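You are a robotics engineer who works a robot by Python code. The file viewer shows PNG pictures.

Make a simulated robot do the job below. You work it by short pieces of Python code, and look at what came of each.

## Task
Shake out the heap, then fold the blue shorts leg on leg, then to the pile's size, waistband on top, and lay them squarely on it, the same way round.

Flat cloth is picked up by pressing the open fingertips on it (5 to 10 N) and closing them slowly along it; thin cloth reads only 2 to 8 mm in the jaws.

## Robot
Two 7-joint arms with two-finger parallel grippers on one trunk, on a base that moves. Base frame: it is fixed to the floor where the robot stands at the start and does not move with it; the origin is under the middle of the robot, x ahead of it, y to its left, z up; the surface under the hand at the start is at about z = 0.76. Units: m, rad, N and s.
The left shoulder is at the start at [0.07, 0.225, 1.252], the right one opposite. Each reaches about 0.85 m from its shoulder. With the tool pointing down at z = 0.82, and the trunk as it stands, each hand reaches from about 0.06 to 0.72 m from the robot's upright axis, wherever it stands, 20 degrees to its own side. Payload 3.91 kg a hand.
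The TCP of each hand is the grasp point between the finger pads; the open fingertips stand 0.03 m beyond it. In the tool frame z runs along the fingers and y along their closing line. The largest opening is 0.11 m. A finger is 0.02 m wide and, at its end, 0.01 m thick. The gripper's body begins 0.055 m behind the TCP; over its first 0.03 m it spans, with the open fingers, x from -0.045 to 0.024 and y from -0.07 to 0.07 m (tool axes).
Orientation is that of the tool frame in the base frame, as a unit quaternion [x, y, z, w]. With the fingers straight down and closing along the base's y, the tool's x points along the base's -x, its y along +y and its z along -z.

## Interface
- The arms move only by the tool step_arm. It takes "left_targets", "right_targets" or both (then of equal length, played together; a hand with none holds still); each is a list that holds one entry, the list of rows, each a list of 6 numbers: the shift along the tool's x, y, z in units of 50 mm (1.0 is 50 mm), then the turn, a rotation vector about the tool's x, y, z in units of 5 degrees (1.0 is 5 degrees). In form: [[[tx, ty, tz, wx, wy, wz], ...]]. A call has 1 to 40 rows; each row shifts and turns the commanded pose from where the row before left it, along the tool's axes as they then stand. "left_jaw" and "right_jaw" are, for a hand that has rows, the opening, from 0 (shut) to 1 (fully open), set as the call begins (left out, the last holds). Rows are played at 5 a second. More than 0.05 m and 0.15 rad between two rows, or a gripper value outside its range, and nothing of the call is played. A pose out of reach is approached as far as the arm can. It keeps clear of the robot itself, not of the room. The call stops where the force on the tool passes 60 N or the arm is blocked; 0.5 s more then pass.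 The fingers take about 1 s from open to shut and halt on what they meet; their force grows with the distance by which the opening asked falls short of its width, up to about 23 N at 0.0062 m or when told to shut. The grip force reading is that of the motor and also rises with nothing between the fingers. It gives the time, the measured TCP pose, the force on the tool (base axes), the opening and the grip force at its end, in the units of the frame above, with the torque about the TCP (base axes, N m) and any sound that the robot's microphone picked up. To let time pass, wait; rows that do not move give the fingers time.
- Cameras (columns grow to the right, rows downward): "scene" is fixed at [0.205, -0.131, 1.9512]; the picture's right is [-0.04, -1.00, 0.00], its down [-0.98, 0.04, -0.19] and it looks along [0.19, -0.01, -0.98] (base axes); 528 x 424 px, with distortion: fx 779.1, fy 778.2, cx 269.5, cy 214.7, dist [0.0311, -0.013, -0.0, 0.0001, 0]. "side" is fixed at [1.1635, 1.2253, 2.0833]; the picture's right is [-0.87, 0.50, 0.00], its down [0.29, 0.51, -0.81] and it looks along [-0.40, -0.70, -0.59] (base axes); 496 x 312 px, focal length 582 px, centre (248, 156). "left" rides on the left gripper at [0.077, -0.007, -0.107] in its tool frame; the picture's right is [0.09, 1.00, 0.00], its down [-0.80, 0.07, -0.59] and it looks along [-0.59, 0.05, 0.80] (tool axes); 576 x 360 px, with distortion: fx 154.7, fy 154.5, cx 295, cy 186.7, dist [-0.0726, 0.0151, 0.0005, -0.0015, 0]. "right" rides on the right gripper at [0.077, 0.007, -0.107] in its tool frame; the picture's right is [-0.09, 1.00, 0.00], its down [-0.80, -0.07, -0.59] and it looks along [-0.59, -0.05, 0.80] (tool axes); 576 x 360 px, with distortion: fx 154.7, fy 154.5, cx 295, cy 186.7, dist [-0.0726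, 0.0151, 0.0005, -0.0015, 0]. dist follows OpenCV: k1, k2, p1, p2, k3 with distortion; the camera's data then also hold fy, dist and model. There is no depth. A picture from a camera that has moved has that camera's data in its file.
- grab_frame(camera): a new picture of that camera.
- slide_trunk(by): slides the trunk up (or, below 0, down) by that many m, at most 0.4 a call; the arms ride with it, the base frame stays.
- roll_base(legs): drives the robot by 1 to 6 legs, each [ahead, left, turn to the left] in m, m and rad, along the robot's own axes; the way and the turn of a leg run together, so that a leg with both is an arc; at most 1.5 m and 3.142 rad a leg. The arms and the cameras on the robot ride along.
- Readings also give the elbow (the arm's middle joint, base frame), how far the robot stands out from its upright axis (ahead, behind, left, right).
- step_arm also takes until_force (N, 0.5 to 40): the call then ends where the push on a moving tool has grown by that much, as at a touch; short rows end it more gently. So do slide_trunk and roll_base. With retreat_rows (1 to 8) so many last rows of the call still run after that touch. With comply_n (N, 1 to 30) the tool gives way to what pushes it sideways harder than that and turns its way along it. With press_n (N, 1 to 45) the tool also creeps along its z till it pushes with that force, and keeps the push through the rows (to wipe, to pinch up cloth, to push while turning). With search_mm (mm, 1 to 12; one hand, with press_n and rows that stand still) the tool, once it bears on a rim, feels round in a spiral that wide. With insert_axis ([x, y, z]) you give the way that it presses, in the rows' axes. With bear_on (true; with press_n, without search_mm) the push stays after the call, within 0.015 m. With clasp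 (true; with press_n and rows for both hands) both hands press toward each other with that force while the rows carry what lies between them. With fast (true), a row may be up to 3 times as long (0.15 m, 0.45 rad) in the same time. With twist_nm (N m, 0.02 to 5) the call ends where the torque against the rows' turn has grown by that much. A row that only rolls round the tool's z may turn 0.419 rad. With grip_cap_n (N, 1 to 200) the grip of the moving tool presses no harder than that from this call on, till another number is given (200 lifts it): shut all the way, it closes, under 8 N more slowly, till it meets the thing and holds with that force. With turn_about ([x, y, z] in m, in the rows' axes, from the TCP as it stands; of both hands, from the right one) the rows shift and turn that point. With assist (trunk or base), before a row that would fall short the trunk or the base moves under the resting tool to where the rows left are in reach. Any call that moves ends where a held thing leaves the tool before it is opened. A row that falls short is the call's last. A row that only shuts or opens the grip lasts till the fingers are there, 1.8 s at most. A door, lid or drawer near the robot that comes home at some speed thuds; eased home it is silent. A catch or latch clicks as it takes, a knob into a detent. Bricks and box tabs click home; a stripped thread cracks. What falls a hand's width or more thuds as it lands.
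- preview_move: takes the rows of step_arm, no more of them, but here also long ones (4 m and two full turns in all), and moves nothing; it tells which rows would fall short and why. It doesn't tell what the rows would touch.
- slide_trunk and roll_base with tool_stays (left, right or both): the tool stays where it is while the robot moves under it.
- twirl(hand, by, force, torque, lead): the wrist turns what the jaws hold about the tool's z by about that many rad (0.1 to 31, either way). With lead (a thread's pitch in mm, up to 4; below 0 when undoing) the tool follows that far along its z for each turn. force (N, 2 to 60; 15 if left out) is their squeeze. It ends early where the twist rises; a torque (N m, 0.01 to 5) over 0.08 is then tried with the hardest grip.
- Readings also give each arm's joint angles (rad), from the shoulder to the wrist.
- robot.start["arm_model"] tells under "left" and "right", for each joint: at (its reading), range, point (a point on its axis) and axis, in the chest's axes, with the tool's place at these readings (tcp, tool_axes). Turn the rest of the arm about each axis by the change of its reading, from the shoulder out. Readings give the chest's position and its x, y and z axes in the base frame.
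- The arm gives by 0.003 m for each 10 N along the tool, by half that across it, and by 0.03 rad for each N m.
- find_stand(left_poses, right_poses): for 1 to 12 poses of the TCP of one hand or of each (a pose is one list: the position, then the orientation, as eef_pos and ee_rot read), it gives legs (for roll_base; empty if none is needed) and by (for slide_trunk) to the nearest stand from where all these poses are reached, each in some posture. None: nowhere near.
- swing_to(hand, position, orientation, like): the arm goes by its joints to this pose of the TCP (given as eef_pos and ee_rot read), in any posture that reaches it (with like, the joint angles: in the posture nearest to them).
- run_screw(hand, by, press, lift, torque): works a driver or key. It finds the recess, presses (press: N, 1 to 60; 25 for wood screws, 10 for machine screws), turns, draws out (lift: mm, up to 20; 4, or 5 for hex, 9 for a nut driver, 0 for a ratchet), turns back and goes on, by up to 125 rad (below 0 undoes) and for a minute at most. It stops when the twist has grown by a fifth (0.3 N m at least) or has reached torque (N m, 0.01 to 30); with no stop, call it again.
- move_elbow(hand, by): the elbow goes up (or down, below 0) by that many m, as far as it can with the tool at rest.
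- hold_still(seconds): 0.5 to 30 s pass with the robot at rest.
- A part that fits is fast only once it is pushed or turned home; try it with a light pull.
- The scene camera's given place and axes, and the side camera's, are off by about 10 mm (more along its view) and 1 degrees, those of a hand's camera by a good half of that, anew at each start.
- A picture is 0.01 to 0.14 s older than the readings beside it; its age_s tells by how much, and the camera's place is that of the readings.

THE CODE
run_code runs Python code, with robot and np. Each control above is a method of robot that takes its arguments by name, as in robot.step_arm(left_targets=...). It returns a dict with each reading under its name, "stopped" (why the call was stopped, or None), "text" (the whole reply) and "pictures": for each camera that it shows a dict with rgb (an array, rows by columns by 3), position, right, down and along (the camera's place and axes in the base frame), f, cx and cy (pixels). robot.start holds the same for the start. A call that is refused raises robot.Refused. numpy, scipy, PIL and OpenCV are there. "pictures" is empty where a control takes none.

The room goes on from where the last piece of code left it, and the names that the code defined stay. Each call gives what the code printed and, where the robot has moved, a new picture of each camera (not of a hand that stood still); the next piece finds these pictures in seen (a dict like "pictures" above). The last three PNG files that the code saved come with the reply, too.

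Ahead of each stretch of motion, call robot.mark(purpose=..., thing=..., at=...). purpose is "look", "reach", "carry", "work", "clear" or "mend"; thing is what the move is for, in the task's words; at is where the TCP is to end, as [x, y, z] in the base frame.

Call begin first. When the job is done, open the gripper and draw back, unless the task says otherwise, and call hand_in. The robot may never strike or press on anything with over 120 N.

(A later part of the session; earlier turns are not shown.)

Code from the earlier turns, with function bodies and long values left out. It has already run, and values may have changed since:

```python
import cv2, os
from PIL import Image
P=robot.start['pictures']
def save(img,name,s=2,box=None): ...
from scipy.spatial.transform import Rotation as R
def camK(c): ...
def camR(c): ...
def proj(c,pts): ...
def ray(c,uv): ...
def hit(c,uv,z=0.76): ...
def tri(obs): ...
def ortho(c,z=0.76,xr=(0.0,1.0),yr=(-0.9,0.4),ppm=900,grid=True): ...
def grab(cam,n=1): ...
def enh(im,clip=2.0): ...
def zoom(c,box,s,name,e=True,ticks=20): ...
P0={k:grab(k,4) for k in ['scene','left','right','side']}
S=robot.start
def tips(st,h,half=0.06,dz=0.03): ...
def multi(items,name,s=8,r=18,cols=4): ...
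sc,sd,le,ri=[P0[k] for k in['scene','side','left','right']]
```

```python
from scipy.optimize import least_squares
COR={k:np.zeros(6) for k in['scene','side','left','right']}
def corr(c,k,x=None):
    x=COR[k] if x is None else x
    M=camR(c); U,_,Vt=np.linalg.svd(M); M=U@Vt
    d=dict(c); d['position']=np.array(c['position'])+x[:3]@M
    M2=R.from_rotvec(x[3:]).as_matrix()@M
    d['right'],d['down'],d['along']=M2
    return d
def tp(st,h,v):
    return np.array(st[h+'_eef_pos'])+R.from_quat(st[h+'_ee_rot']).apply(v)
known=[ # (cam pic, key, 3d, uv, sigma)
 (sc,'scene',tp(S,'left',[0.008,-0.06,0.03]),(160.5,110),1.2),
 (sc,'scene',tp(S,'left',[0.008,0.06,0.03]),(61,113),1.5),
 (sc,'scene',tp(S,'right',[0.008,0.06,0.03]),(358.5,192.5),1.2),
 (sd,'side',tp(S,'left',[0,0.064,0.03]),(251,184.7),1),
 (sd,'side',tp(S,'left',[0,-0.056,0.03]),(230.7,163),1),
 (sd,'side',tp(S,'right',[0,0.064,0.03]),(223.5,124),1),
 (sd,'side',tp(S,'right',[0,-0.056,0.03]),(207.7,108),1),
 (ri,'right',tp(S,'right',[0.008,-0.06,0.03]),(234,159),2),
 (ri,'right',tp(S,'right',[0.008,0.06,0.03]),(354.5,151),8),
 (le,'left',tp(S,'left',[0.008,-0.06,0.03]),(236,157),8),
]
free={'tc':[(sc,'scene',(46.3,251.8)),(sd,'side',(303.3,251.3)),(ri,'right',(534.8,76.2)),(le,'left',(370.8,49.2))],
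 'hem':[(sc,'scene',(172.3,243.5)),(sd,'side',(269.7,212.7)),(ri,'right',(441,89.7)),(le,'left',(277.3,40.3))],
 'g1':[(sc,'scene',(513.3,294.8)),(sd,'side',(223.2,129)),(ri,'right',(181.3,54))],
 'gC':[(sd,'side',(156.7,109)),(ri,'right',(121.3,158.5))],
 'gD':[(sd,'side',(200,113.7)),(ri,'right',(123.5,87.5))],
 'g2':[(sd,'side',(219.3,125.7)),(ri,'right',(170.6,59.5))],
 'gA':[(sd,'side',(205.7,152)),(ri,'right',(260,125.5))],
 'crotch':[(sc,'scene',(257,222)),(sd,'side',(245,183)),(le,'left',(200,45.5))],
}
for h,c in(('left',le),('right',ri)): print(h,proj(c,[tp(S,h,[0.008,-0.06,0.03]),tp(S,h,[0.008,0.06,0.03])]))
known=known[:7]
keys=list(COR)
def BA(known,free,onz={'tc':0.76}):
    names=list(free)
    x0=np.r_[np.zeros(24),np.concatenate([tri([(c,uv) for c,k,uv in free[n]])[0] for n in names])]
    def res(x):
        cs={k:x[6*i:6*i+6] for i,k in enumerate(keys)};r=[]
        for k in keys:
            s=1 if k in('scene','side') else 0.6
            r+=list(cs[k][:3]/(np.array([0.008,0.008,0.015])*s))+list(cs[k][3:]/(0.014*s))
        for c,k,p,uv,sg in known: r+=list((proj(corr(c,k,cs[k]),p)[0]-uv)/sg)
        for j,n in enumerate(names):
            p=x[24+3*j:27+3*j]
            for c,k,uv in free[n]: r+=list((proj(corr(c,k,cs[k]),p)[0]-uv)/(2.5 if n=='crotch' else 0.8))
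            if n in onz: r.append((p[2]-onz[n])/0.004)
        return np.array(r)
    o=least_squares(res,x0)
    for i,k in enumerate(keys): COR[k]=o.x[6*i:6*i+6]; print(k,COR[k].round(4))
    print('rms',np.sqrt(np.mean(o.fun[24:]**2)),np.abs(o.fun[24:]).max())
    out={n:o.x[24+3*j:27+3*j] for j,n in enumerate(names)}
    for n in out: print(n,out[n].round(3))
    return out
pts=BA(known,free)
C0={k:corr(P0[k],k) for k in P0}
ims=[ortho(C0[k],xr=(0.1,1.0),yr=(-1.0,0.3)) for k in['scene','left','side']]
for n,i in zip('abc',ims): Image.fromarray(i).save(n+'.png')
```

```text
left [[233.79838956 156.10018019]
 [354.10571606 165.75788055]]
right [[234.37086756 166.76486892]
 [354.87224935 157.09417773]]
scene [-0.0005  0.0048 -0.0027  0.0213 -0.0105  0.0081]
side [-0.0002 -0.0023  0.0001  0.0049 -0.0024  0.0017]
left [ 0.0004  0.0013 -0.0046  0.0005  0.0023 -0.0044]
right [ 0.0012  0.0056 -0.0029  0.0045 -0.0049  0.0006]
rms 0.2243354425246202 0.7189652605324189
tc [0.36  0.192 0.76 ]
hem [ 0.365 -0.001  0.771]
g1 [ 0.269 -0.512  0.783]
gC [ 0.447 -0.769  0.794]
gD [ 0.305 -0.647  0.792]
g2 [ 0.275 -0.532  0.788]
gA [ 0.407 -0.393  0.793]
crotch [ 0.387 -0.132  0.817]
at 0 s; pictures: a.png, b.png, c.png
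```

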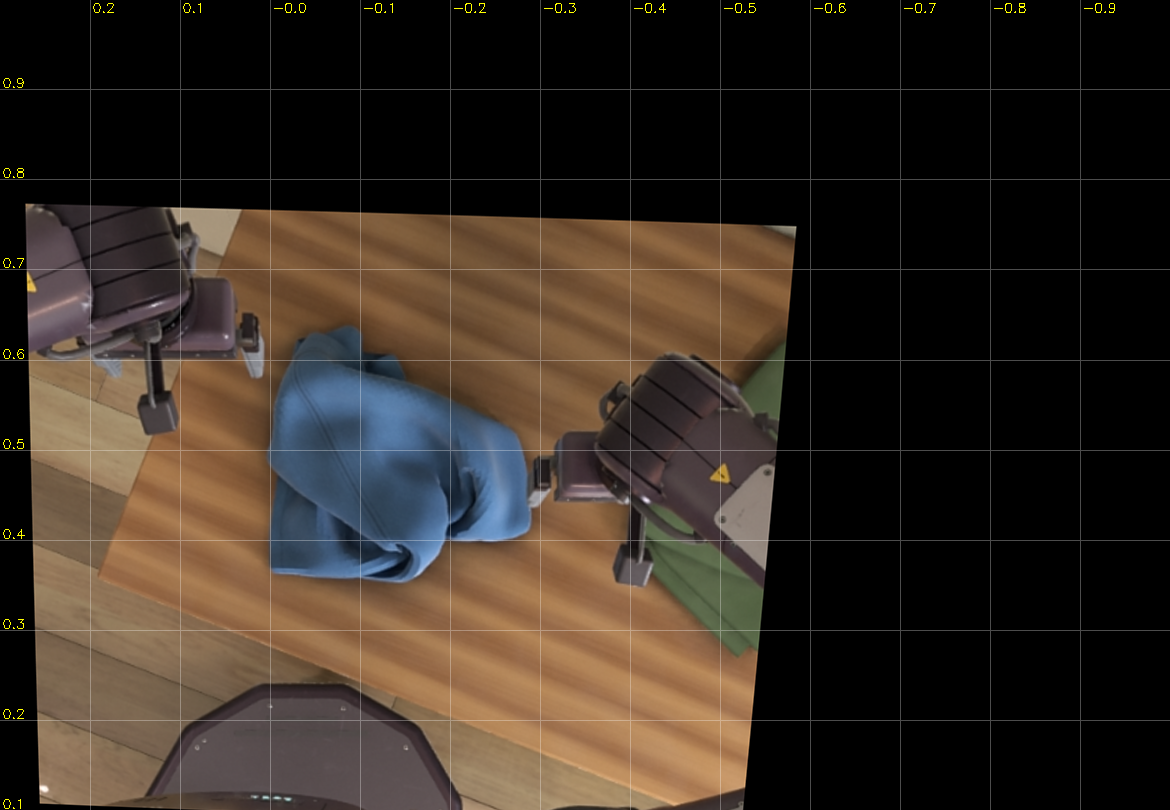

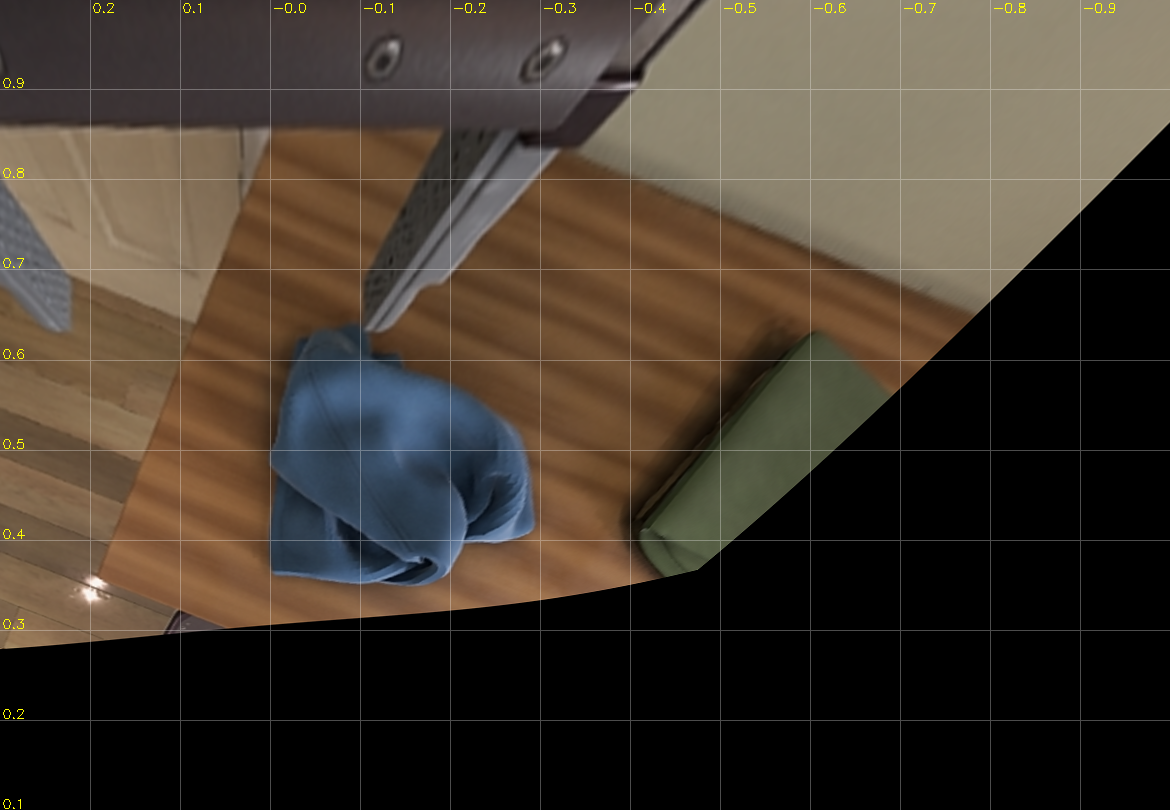

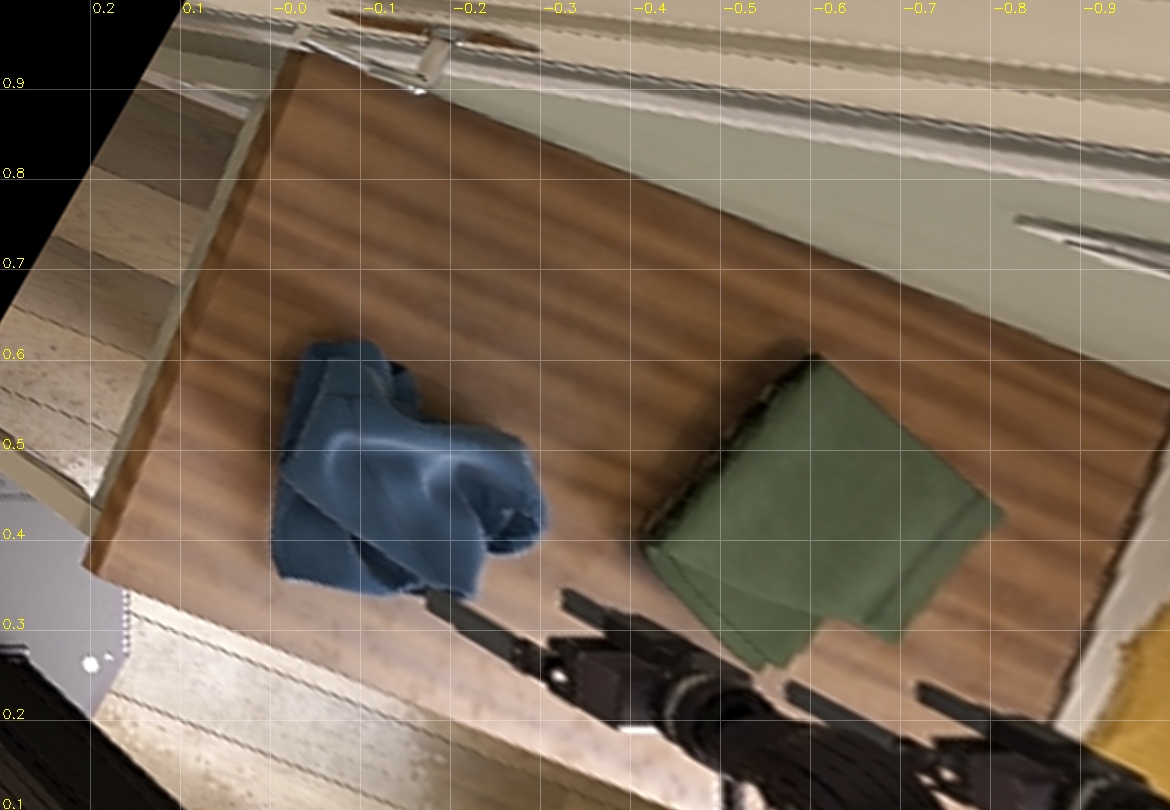

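```python
sc,sd,le,ri=[C0[k] for k in['scene','side','left','right']]
for n,o in {'junction':[(sc,(189,96)),(sd,(207,219.5)),(le,(261,149))],
  'wb tip':[(sc,(200,79)),(sd,(196,226)),(le,(256,158))],
  'leftcorner':[(sc,(169,164)),(sd,(239,225)),(le,(277.5,106))],
  'bump':[(sc,(226,74)),(sd,(187,221)),(le,(242,159))],
  'hemfar':[(sc,(189,84)),(sd,(197,234)),(le,(265,156))],
  'c257':[(sc,(257,92)),(le,(225,148))],
  'seam mid':[(sc,(205,138)),(le,(250,124))],
  'right':[(sc,(344,142)),(sd,(194.5,185))],
  }.items():
    p,e=tri(o);print(n,p.round(3),[x.tolist() for x in e])
zoom(sc,(160,60,280,170),9,'a.png')
zoom(sd,(180,195,250,240),15,'b.png')
zoom(le,(210,110,290,170),12,'c.png')
print(hit(sd,[(100,274),(303.3,251.3),(113,97)]).round(3))
print(hit(sc,[(46.3,251.8),(480,405),(150,0)]).round(3))
print(hit(sd,[(135.3,145.5)],0.793).round(3))
```

```text
junction [ 0.582 -0.034  0.815] [[-0.6, 1.7], [0.1, 0.2], [-0.7, 1.0]]
wb tip [ 0.617 -0.05   0.791] [[-0.1, 1.6], [-0.6, -0.2], [0.4, 0.3]]
leftcorner [0.486 0.002 0.777] [[-0.7, 1.3], [-0.3, -0.1], [-0.2, 0.5]]
bump [ 0.627 -0.091  0.784] [[0.5, 1.0], [0.0, -0.0], [0.2, 0.6]]
hemfar [ 0.619 -0.031  0.771] [[0.0, -0.2], [0.5, 0.3], [-0.4, 0.3]]
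c257 [ 0.601 -0.139  0.774] [[0.1, 0.2], [0.0, 0.1]]
seam mid [ 0.522 -0.057  0.804] [[-0.0, -1.0], [0.0, -0.7]]
right [ 0.517 -0.272  0.764] [[-0.8, 1.2], [-0.6, -0.2]]
[[ 0.944 -0.034  0.76 ]
 [ 0.361  0.193  0.76 ]
 [ 0.557 -1.011  0.76 ]]
[[ 0.36   0.192  0.76 ]
 [ 0.108 -0.455  0.76 ]
 [ 0.767  0.03   0.76 ]]
[[ 0.622 -0.565  0.793]]
at 0 s; pictures: a.png, b.png, c.png
```

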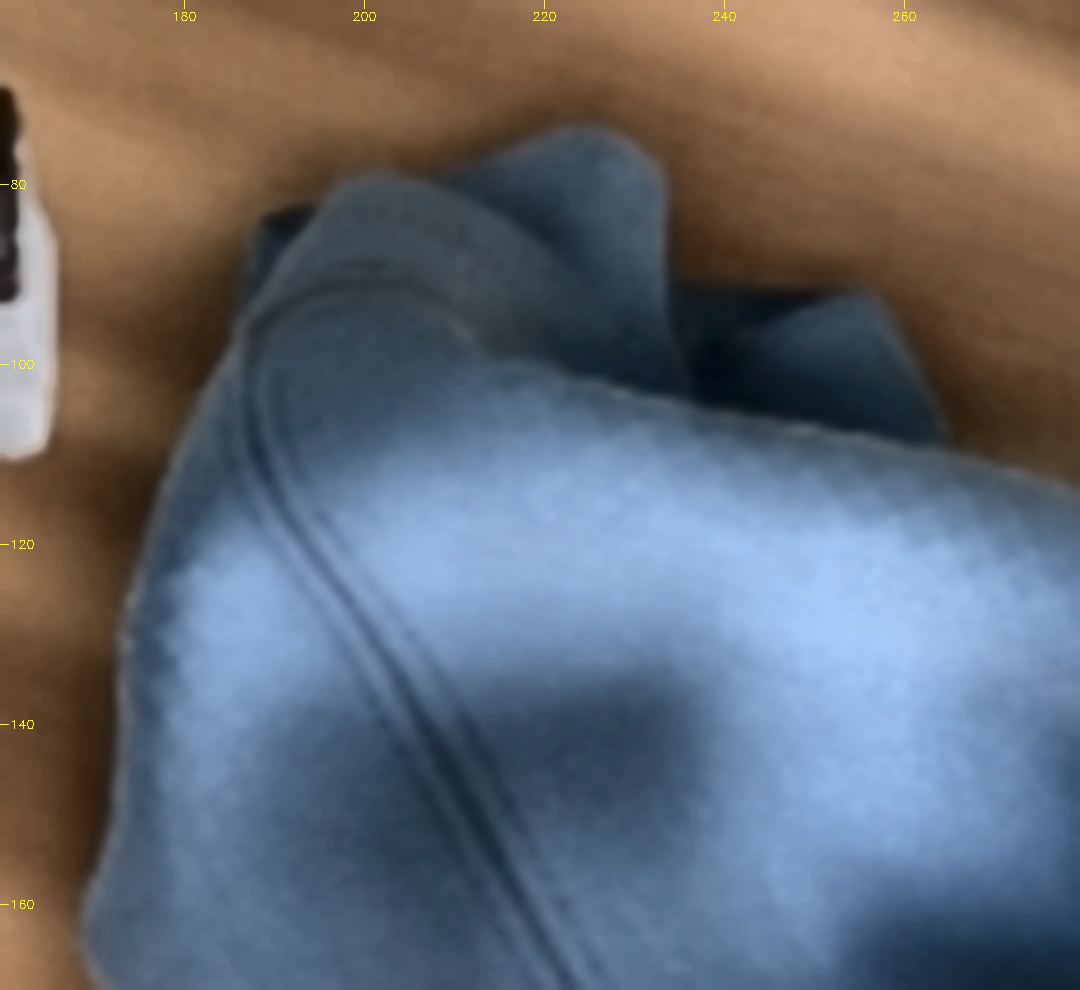

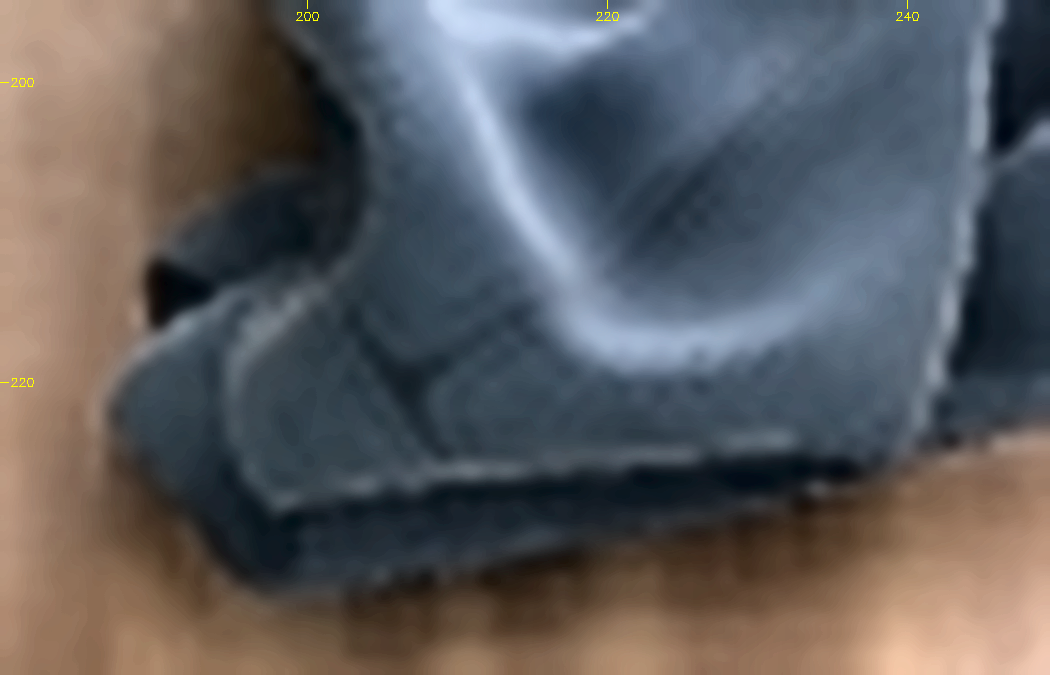

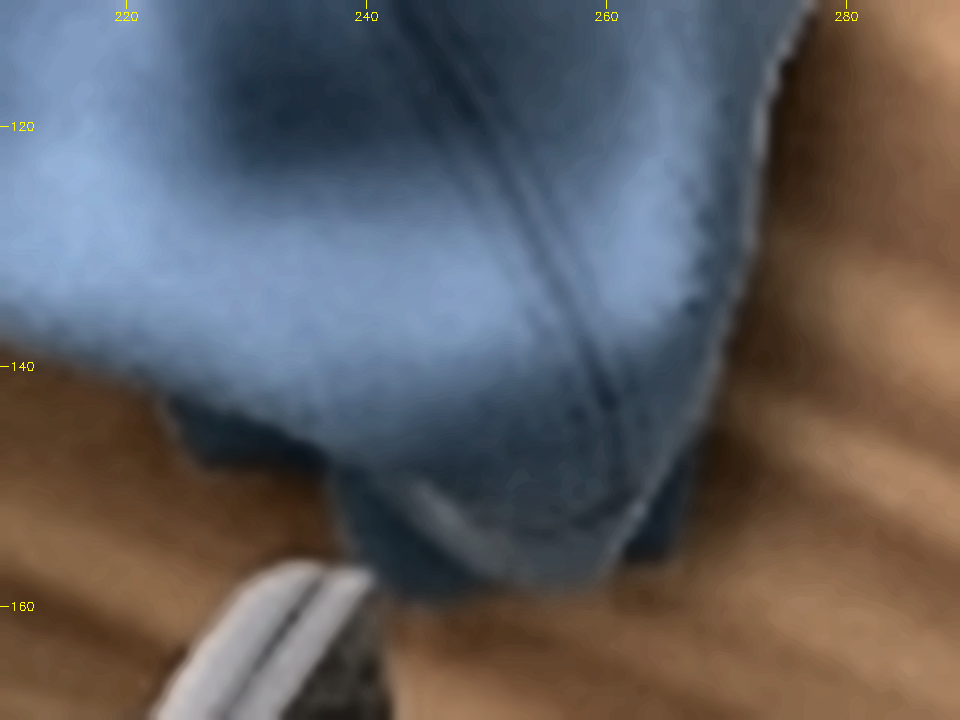

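```python
from scipy.interpolate import PchipInterpolator, CubicSpline
from scipy.spatial.transform import Slerp
ST=dict(robot.start)
R0=R.from_quat([0,1,0,0])
def down(yaw=0,tilt=0,tdir=0):
    # yaw about base z (deg); the fingers lean by tilt (deg) toward the base direction tdir (deg)
    ax=np.array([np.sin(np.radians(tdir)),-np.cos(np.radians(tdir)),0])
    return R.from_rotvec(ax*np.radians(tilt))*R.from_euler('z',yaw,degrees=True)*R0
def pose(h): return np.array(ST[h+'_eef_pos'],float),R.from_quat(ST[h+'_ee_rot'])
def rows_of(h,poses,start=None):
    p,r=start or pose(h);out=[]
    for q,s in poses:
        out.append(list(r.inv().apply(np.array(q)-p)/0.05)+list((r.inv()*s).as_rotvec()/np.radians(5)))
        p,r=np.array(q,float),s
    return [[float(x) for x in o] for o in out]
def curve(h,way,start=None):
    w=[start or pose(h)]
    for q,s in way: w.append((np.array(q,float),s if s is not None else w[-1][1]))
    d=[max(np.linalg.norm(w[i+1][0]-w[i][0]),(w[i][1].inv()*w[i+1][1]).magnitude()/3,1e-4) for i in range(len(w)-1)]
    t=np.r_[0,np.cumsum(d)];L=t[-1];t=t/L
    f=PchipInterpolator(t,np.array([a for a,b in w]));g=Slerp(t,R.concatenate([b for a,b in w]))
    return (lambda s:(f(np.clip(s,0,1)),g(float(np.clip(s,0,1))))),L
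def ease(n):
    v=np.minimum(1,np.minimum(np.arange(1,n+1),np.arange(n,0,-1))/2.5);return np.cumsum(v)/v.sum()
def plan(left=None,right=None,step=0.04,n=None):
    cs={h:curve(h,w) for h,w in(('left',left),('right',right)) if w}
    L=max(c[1] for c in cs.values());n=n or max(2,int(np.ceil(L/step+1.2)))
    while True:
        out={h:rows_of(h,[c[0](s) for s in ease(n)]) for h,c in cs.items()}
        if all(np.linalg.norm(r[:3])<0.99 and np.linalg.norm(r[3:])<1.68 for v in out.values() for r in v): return out
        n+=1
def upd(r,quiet=False):
    for k,v in r.items():
        if k not in('pictures',): ST[k]=v
    if not quiet:
        print('t',ST.get('time_s'),'stopped',r.get('stopped'))
        for h in('left','right'):
            print(' ',h,np.round(ST[h+'_eef_pos'],4).tolist(),'F',ST[h+'_ft_force'],'w',ST[h+'_grip_width'],'gf',ST[h+'_finger_force'],'q',ST[h+'_joint angles'])
    return r
def play(rows,lj=None,rj=None,quiet=False,**kw):
    a={h+'_targets':[v] for h,v in rows.items()}
    if lj is not None:a['left_jaw']=lj
    if rj is not None:a['right_jaw']=rj
    return upd(robot.step_arm(**a,**kw),quiet)
def prev(rows):
    r=robot.preview_move(**{h+'_targets':[v] for h,v in rows.items()});print(r['text']);return r
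def G(k,n=1): return corr(grab(k,n),k)
g=np.array([0.597,-0.047,0.814])
rows=plan(left=[(g+[-0.01,0.01,0.12],down(0)),(g+[0,0,0.06],down(0))])
prev(rows)
robot.mark(purpose='reach',thing='blue shorts (waistband)',at=g.tolist())
r=play(rows,lj=0.62)
print(r['text'])
le=G('left',2);zoom(le,(180,60,420,240),5,'a.png',e=False)
```

```text
left hand would fall short: row 7 (row 7: the arm would meet the robot's body; short by 0.017 m and 0.0 rad; another posture of the arm reaches the last pose; with assist the robot looks for a place from which the rows are in reach)
t 2.2 stopped None
  left [0.5978, -0.0471, 0.89] F [-0.3, -1.6, 0.3] w 0.0685 gf 0.0 q [1.541, -0.367, -2.328, 0.489, -1.129, 0.621, 2.583]
  right [0.3993, -0.3209, 1.0234] F [-0.9, 0.6, -0.1] w 0.11 gf 0.1 q [-0.464, 2.215, 0.328, 2.143, -1.066, 0.353, 2.492]
time_s: 2.2
left_eef_pos: [0.5978, -0.0471, 0.89]
left_ee_rot: [0.0, 1.0, 0.002, 0.001]
left_ft_force: [-0.3, -1.6, 0.3]
left_torque: [0.25, 0.05, -0.11]
left_grip_width: 0.0685
left_finger_force: 0.0
left_joint angles: [1.541, -0.367, -2.328, 0.489, -1.129, 0.621, 2.583]
left_elbow: [0.344, 0.104, 1.23]
left hand out of reach, approached as far as the arm can: row 7 (row 7: the arm would meet the robot's body; short by 0.017 m and 0.0 rad)
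right_eef_pos: [0.3993, -0.3209, 1.0234]
right_ee_rot: [0.0, 1.0, 0.001, -0.002]
right_ft_force: [-0.9, 0.6, -0.1]
right_torque: [-0.07, -0.14, 0.1]
right_grip_width: 0.11
right_finger_force: 0.1
right_joint angles: [-0.464, 2.215, 0.328, 2.143, -1.066, 0.353, 2.492]
right_elbow: [0.17, -0.461, 1.409]
left joints allow a turn about the tool's z of: [5.934, 0.0]
trunk travel left (down, up): [-0.747, 0.193]
robot x, y, heading: [-0.0024, -0.0002, 0.001]
stands out: [0.65, 0.26, 0.29, 0.55]
chest position: [0.0055, -0.0029, 1.2514]
chest axes: [[1.0, 0.0, -0.0044], [0.0, 1.0, 0.0023], [0.0044, -0.0023, 1.0]]
at 2 s; pictures: scene, left, side, a.png
```

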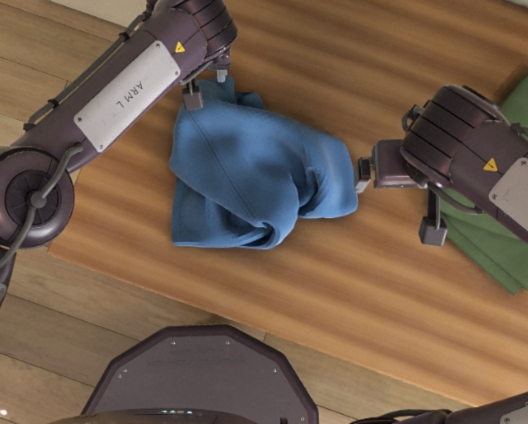

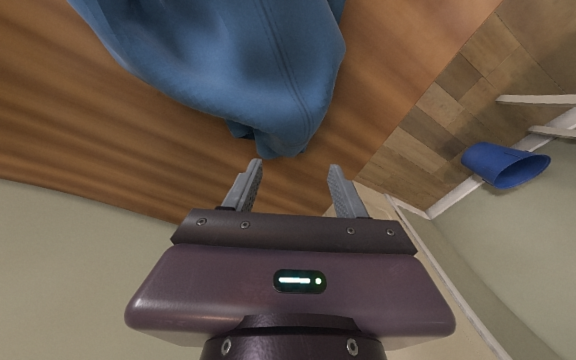

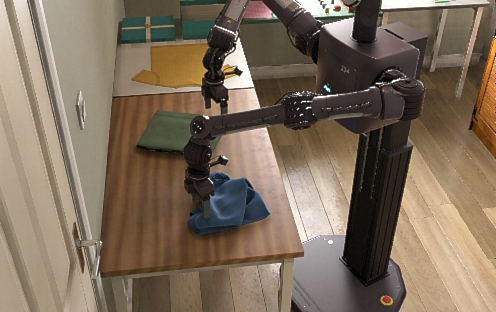

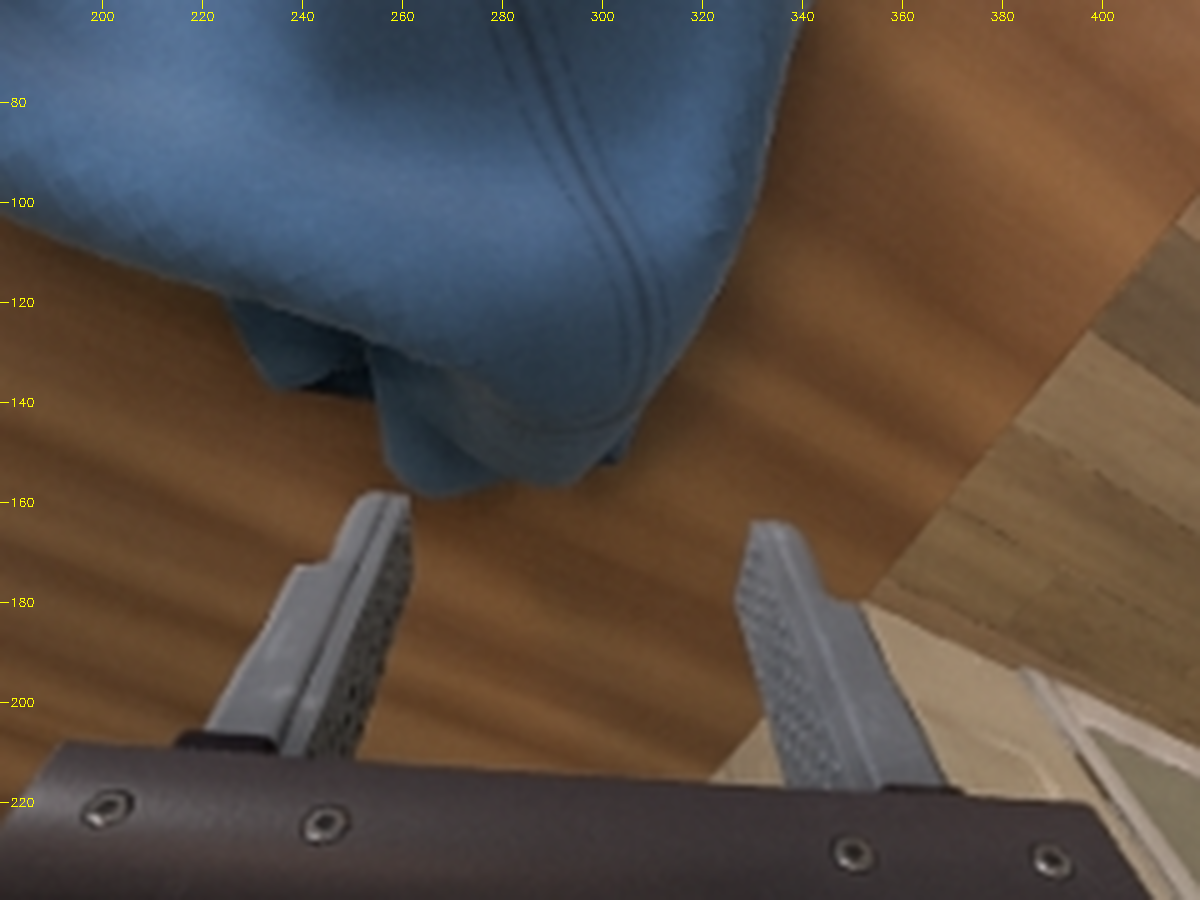

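```python
AM=robot.start['arm_model']
def fk(h,q):
    m=AM[h];Rm=np.eye(3);t=np.zeros(3);pts=[];axs=[]
    for i in range(7):
        a=np.array(m['axis'][i]);a=a/np.linalg.norm(a);p=np.array(m['point'][i])
        pts.append(Rm@p+t);axs.append(Rm@a)
        Ri=R.from_rotvec(a*(q[i]-m['at'][i])).as_matrix()
        t=Rm@(p-Ri@p)+t;Rm=Rm@Ri
    return Rm@np.array(m['tcp'])+t,Rm@np.array(m['tool_axes']).T,np.array(pts),np.array(axs)
def chest(): return np.array(ST['chest position']),np.array(ST['chest axes']).T
cp,cM=chest()
p,M,pp,_=fk('left',ST['left_joint angles']);print(cp+cM@p,cp+cM@pp[3])
print([round(np.linalg.norm(pp[i+1]-pp[i]),3) for i in range(6)],np.linalg.norm(pp[3]-pp[1]),np.linalg.norm(pp[5]-pp[3]),np.linalg.norm(p-pp[5]))
for n,o in {'junction':[(C0['scene'],(189,96)),(C0['side'],(207,219.5)),(le,(307,141))],
  'wb tip':[(C0['scene'],(200,79)),(C0['side'],(196,226)),(le,(289,156))],
  'bump':[(C0['scene'],(226,74)),(C0['side'],(187,221)),(le,(265,158))],
  'hemfar':[(C0['scene'],(189,84)),(C0['side'],(197,234)),(le,(303,152))]}.items():
    p,e=tri(o);print(n,p.round(3),[x.tolist() for x in e])
def mark_pts(c,pts,col=(255,0,0)):
    d=dict(c);im=c['rgb'].copy()
    for u,v in proj(c,pts):
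        if 0<=u<im.shape[1] and 0<=v<im.shape[0]: im[int(round(v)),int(round(u))]=col
    d['rgb']=im;return d
pts_=[[0.597+dx,-0.047+dy,z] for dx in(-0.01,0.01) for dy in(-0.034,0.034) for z in(0.785,0.795,0.805,0.815)]
zoom(mark_pts(le,pts_),(220,90,360,190),8,'a.png',e=True)
```

```text
[ 0.59404813 -0.04645121  0.89258228] [0.34473305 0.10255683 1.22967536]
[np.float64(0.07), np.float64(0.09), np.float64(0.211), np.float64(0.286), np.float64(0.075), np.float64(0.055)] 0.3006157466823708 0.3248203868849251 0.19000468445373062
junction [ 0.583 -0.033  0.817] [[-1.0, 0.1], [-0.4, -0.1], [-0.6, -0.7]]
wb tip [ 0.617 -0.051  0.791] [[0.4, 1.1], [-0.9, -0.3], [1.7, -0.4]]
bump [ 0.628 -0.09   0.785] [[-0.2, 0.4], [-0.1, 0.0], [-0.2, 0.2]]
hemfar [ 0.62  -0.032  0.771] [[0.3, -0.4], [0.4, 0.1], [-0.2, 0.2]]
at 2 s; pictures: a.png
```

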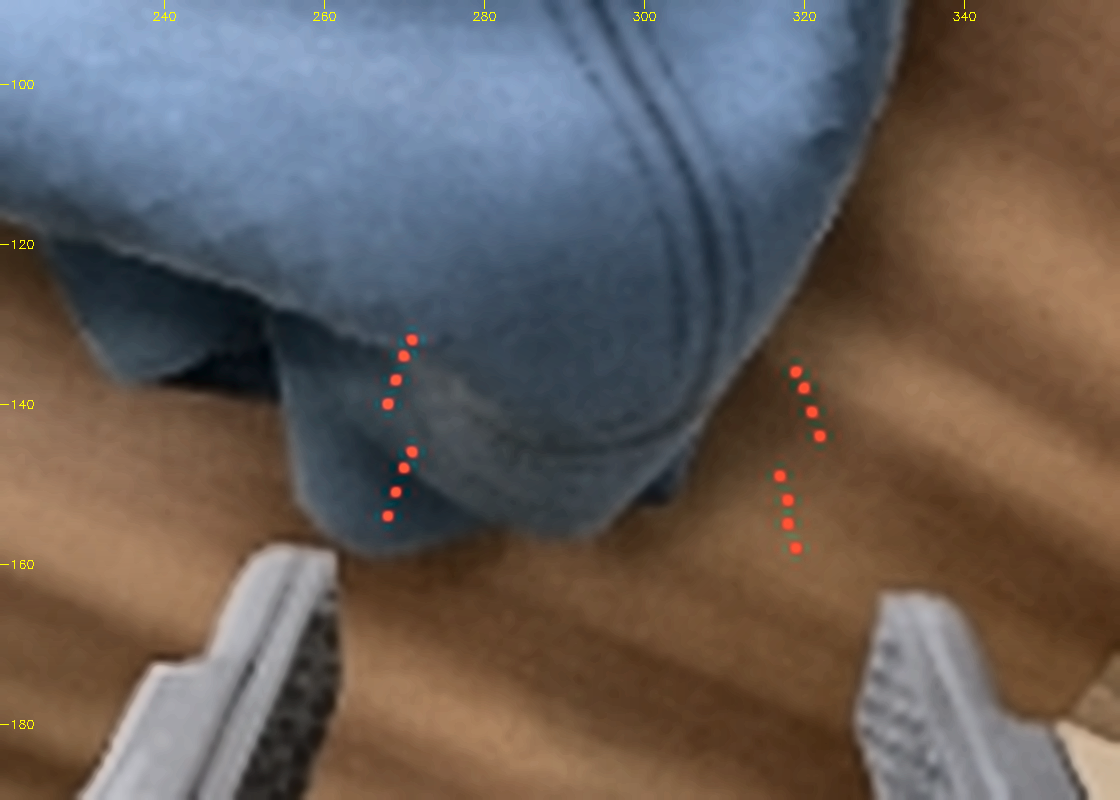

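```python
robot.mark(purpose='reach',thing='blue shorts (waistband)',at=[0.597,-0.047,0.815])
r=upd(robot.slide_trunk(by=-0.075))
le=G('left',1);zoom(le,(200,80,400,220),6,'a.png',e=False)
sd=G('side',1);zoom(sd,(175,160,285,245),10,'b.png',e=False)
```

```text
t 3.7 stopped None
  left [0.5971, -0.0465, 0.8161] F [-0.2, -0.8, 0.4] w 0.0685 gf 0.1 q [1.538, -0.365, -2.311, 0.482, -1.143, 0.607, 2.567]
  right [0.3986, -0.3201, 0.9493] F [-0.7, -2.5, -1.2] w 0.11 gf 0.0 q [-0.464, 2.213, 0.33, 2.143, -1.068, 0.353, 2.492]
at 4 s; pictures: scene, right, left, side, a.png, b.png
```

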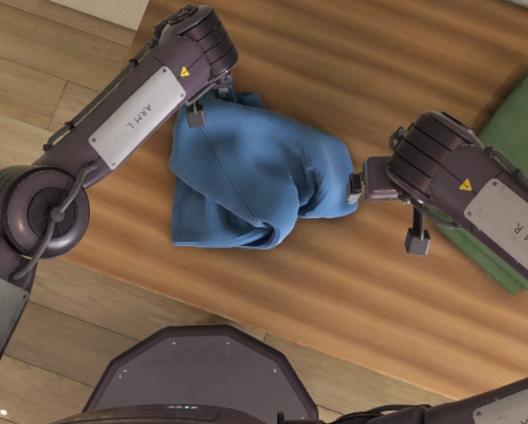

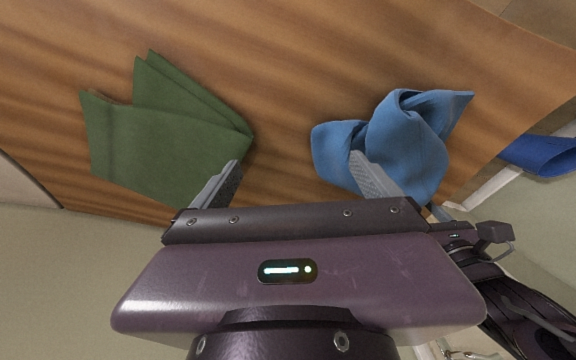

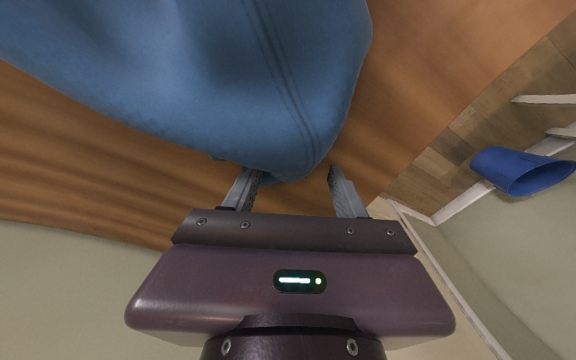

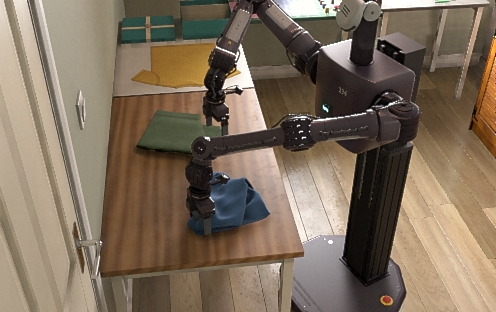

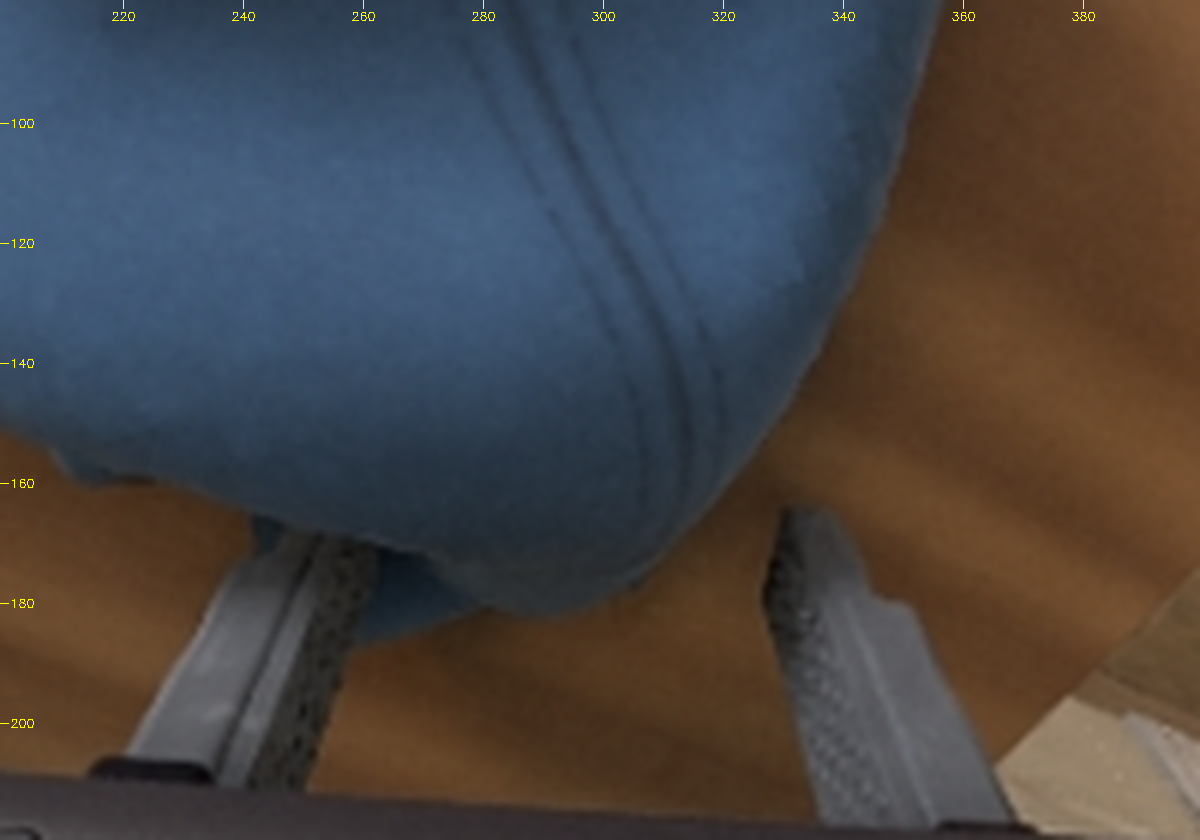

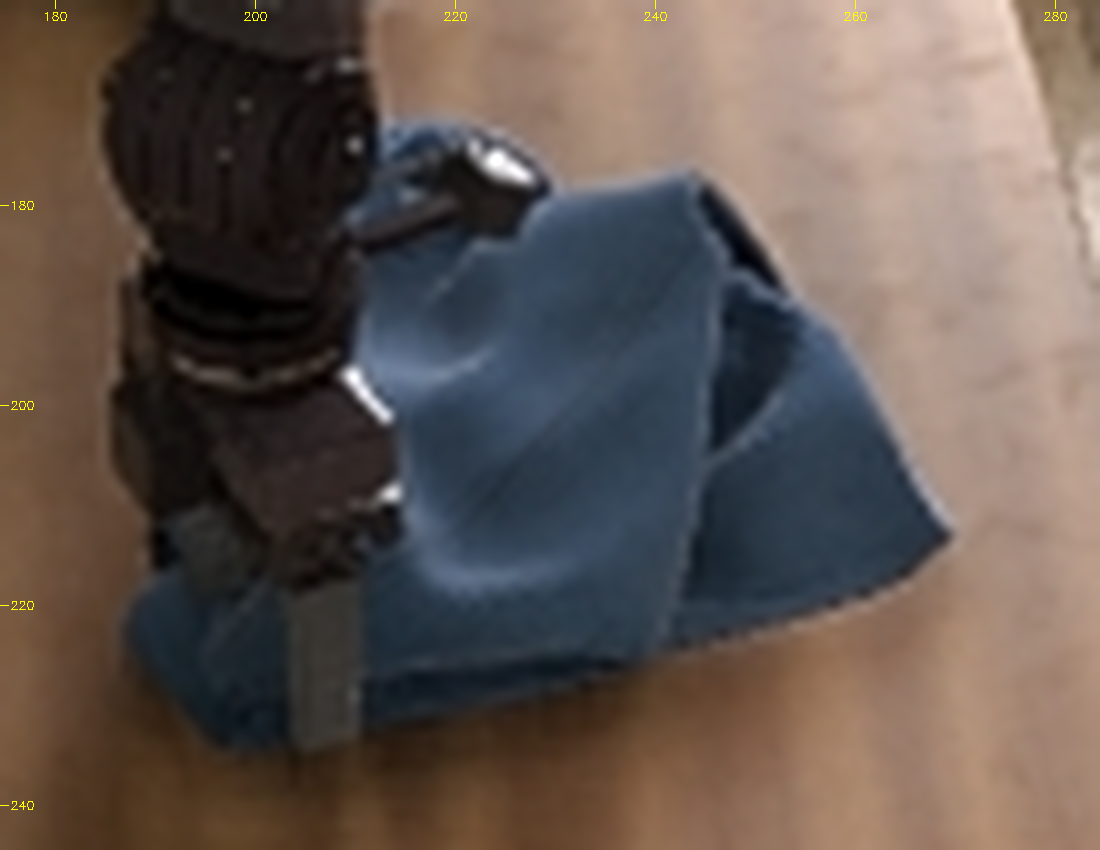

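```python
Z=[0.,0,0,0,0,0]
r=play({'left':[Z]},lj=0.0)
print(r['text'])
rows=plan(left=[([0.58,-0.045,0.92],down(0)),([0.52,-0.03,1.13],down(0,20,0))])
prev(rows)
le=G('left',1);zoom(le,(200,80,400,220),6,'a.png',e=False)
```

```text
t 5.6 stopped None
  left [0.5971, -0.0466, 0.8159] F [-1.4, -1.7, 0.4] w 0.006 gf 23.1 q [1.538, -0.358, -2.297, 0.485, -1.147, 0.597, 2.56]
  right [0.3989, -0.3203, 0.9486] F [-0.9, -1.6, -0.5] w 0.11 gf 0.1 q [-0.466, 2.215, 0.33, 2.143, -1.066, 0.351, 2.492]
time_s: 5.6
left_eef_pos: [0.5971, -0.0466, 0.8159]
left_ee_rot: [0.001, 1.0, -0.001, 0.001]
left_ft_force: [-1.4, -1.7, 0.4]
left_mean force: [-0.85, -1.06, 0.33]
left_torque: [0.06, -0.17, -0.09]
left_grip_width: 0.006
left_finger_force: 23.1
left_joint angles: [1.538, -0.358, -2.297, 0.485, -1.147, 0.597, 2.56]
left_elbow: [0.345, 0.106, 1.154]
right_eef_pos: [0.3989, -0.3203, 0.9486]
right_ee_rot: [0.0, 1.0, 0.001, -0.002]
right_ft_force: [-0.9, -1.6, -0.5]
right_mean force: [-1.22, -2.41, -0.84]
right_torque: [0.25, -0.19, 0.07]
right_grip_width: 0.11
right_finger_force: 0.1
right_joint angles: [-0.466, 2.215, 0.33, 2.143, -1.066, 0.351, 2.492]
right_elbow: [0.17, -0.461, 1.334]
left joints allow a turn about the tool's z of: [5.934, 0.0]
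trunk travel left (down, up): [-0.672, 0.268]
robot x, y, heading: [-0.0024, -0.0002, 0.001]
stands out: [0.65, 0.26, 0.29, 0.55]
chest position: [0.0049, -0.0025, 1.1767]
chest axes: [[1.0, 0.0, -0.0042], [0.0, 1.0, 0.0021], [0.0042, -0.0021, 1.0]]
every row is in reach
at 6 s; pictures: scene, left, side, a.png
```

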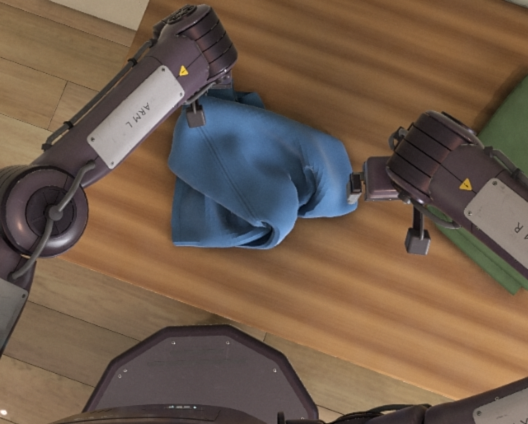

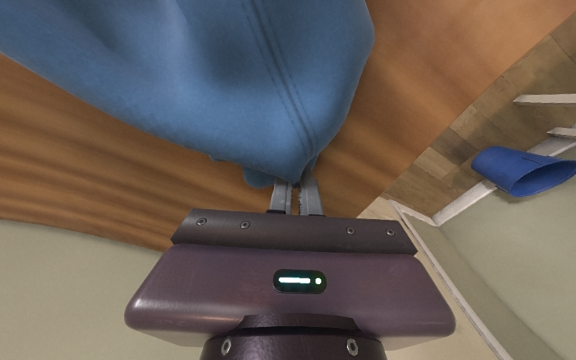

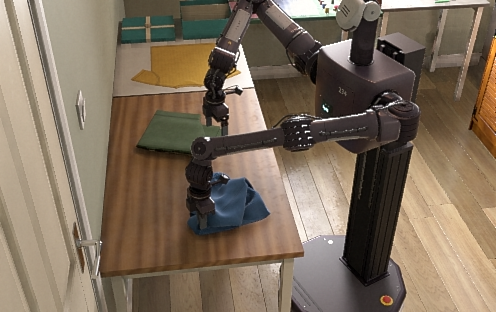

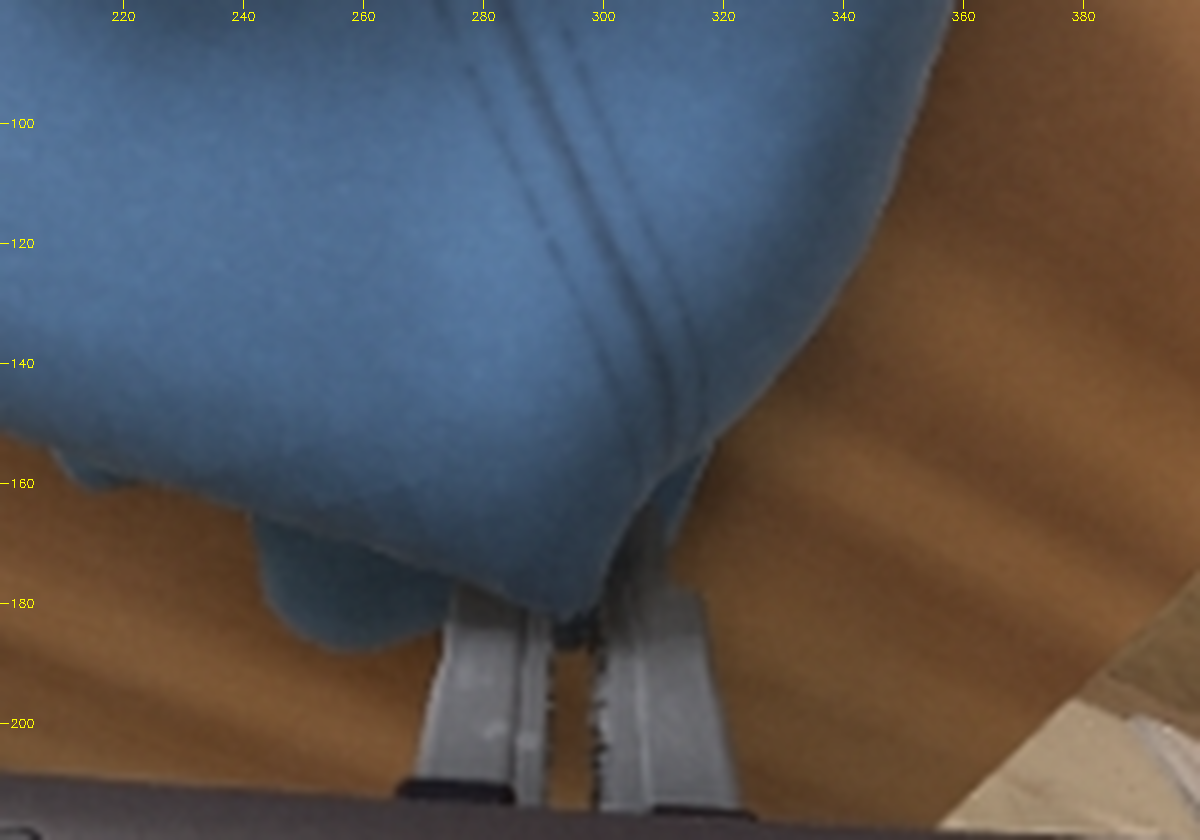

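```python
rows=plan(left=[([0.585,-0.05,0.92],down(0,5,0)),([0.54,-0.07,1.12],down(0,35,0))])
pv=prev(rows)
if 'every row' in pv['text']:
    robot.mark(purpose='work',thing='blue shorts (lift the heap to shake it out)',at=[0.54,-0.07,1.36])
    r=play(rows)
    if ST['left_grip_width']>0.002:
        r=upd(robot.slide_trunk(by=0.24))
        sd=G('side',1);zoom(sd,(140,30,330,260),5,'a.png',e=False)
```

```text
every row is in reach
t 7.9 stopped None
  left [0.5399, -0.0694, 1.1206] F [-0.8, 0.4, -0.4] w 0.005 gf 22.8 q [2.136, 0.024, -1.67, 1.475, -1.466, -0.037, 3.019]
  right [0.3989, -0.3205, 0.9485] F [0.0, -1.6, -0.7] w 0.11 gf 0.2 q [-0.468, 2.215, 0.33, 2.14, -1.066, 0.353, 2.491]
t 11.8 stopped None
  left [0.5404, -0.0701, 1.3595] F [-0.7, -0.5, -1.9] w 0.005 gf 23.0 q [2.135, 0.024, -1.669, 1.477, -1.466, -0.038, 3.023]
  right [0.3995, -0.321, 1.1882] F [-0.2, -1.1, 1.4] w 0.11 gf 0.2 q [-0.464, 2.213, 0.328, 2.143, -1.066, 0.351, 2.492]
at 13 s; pictures: scene, right, left, side, a.png
```

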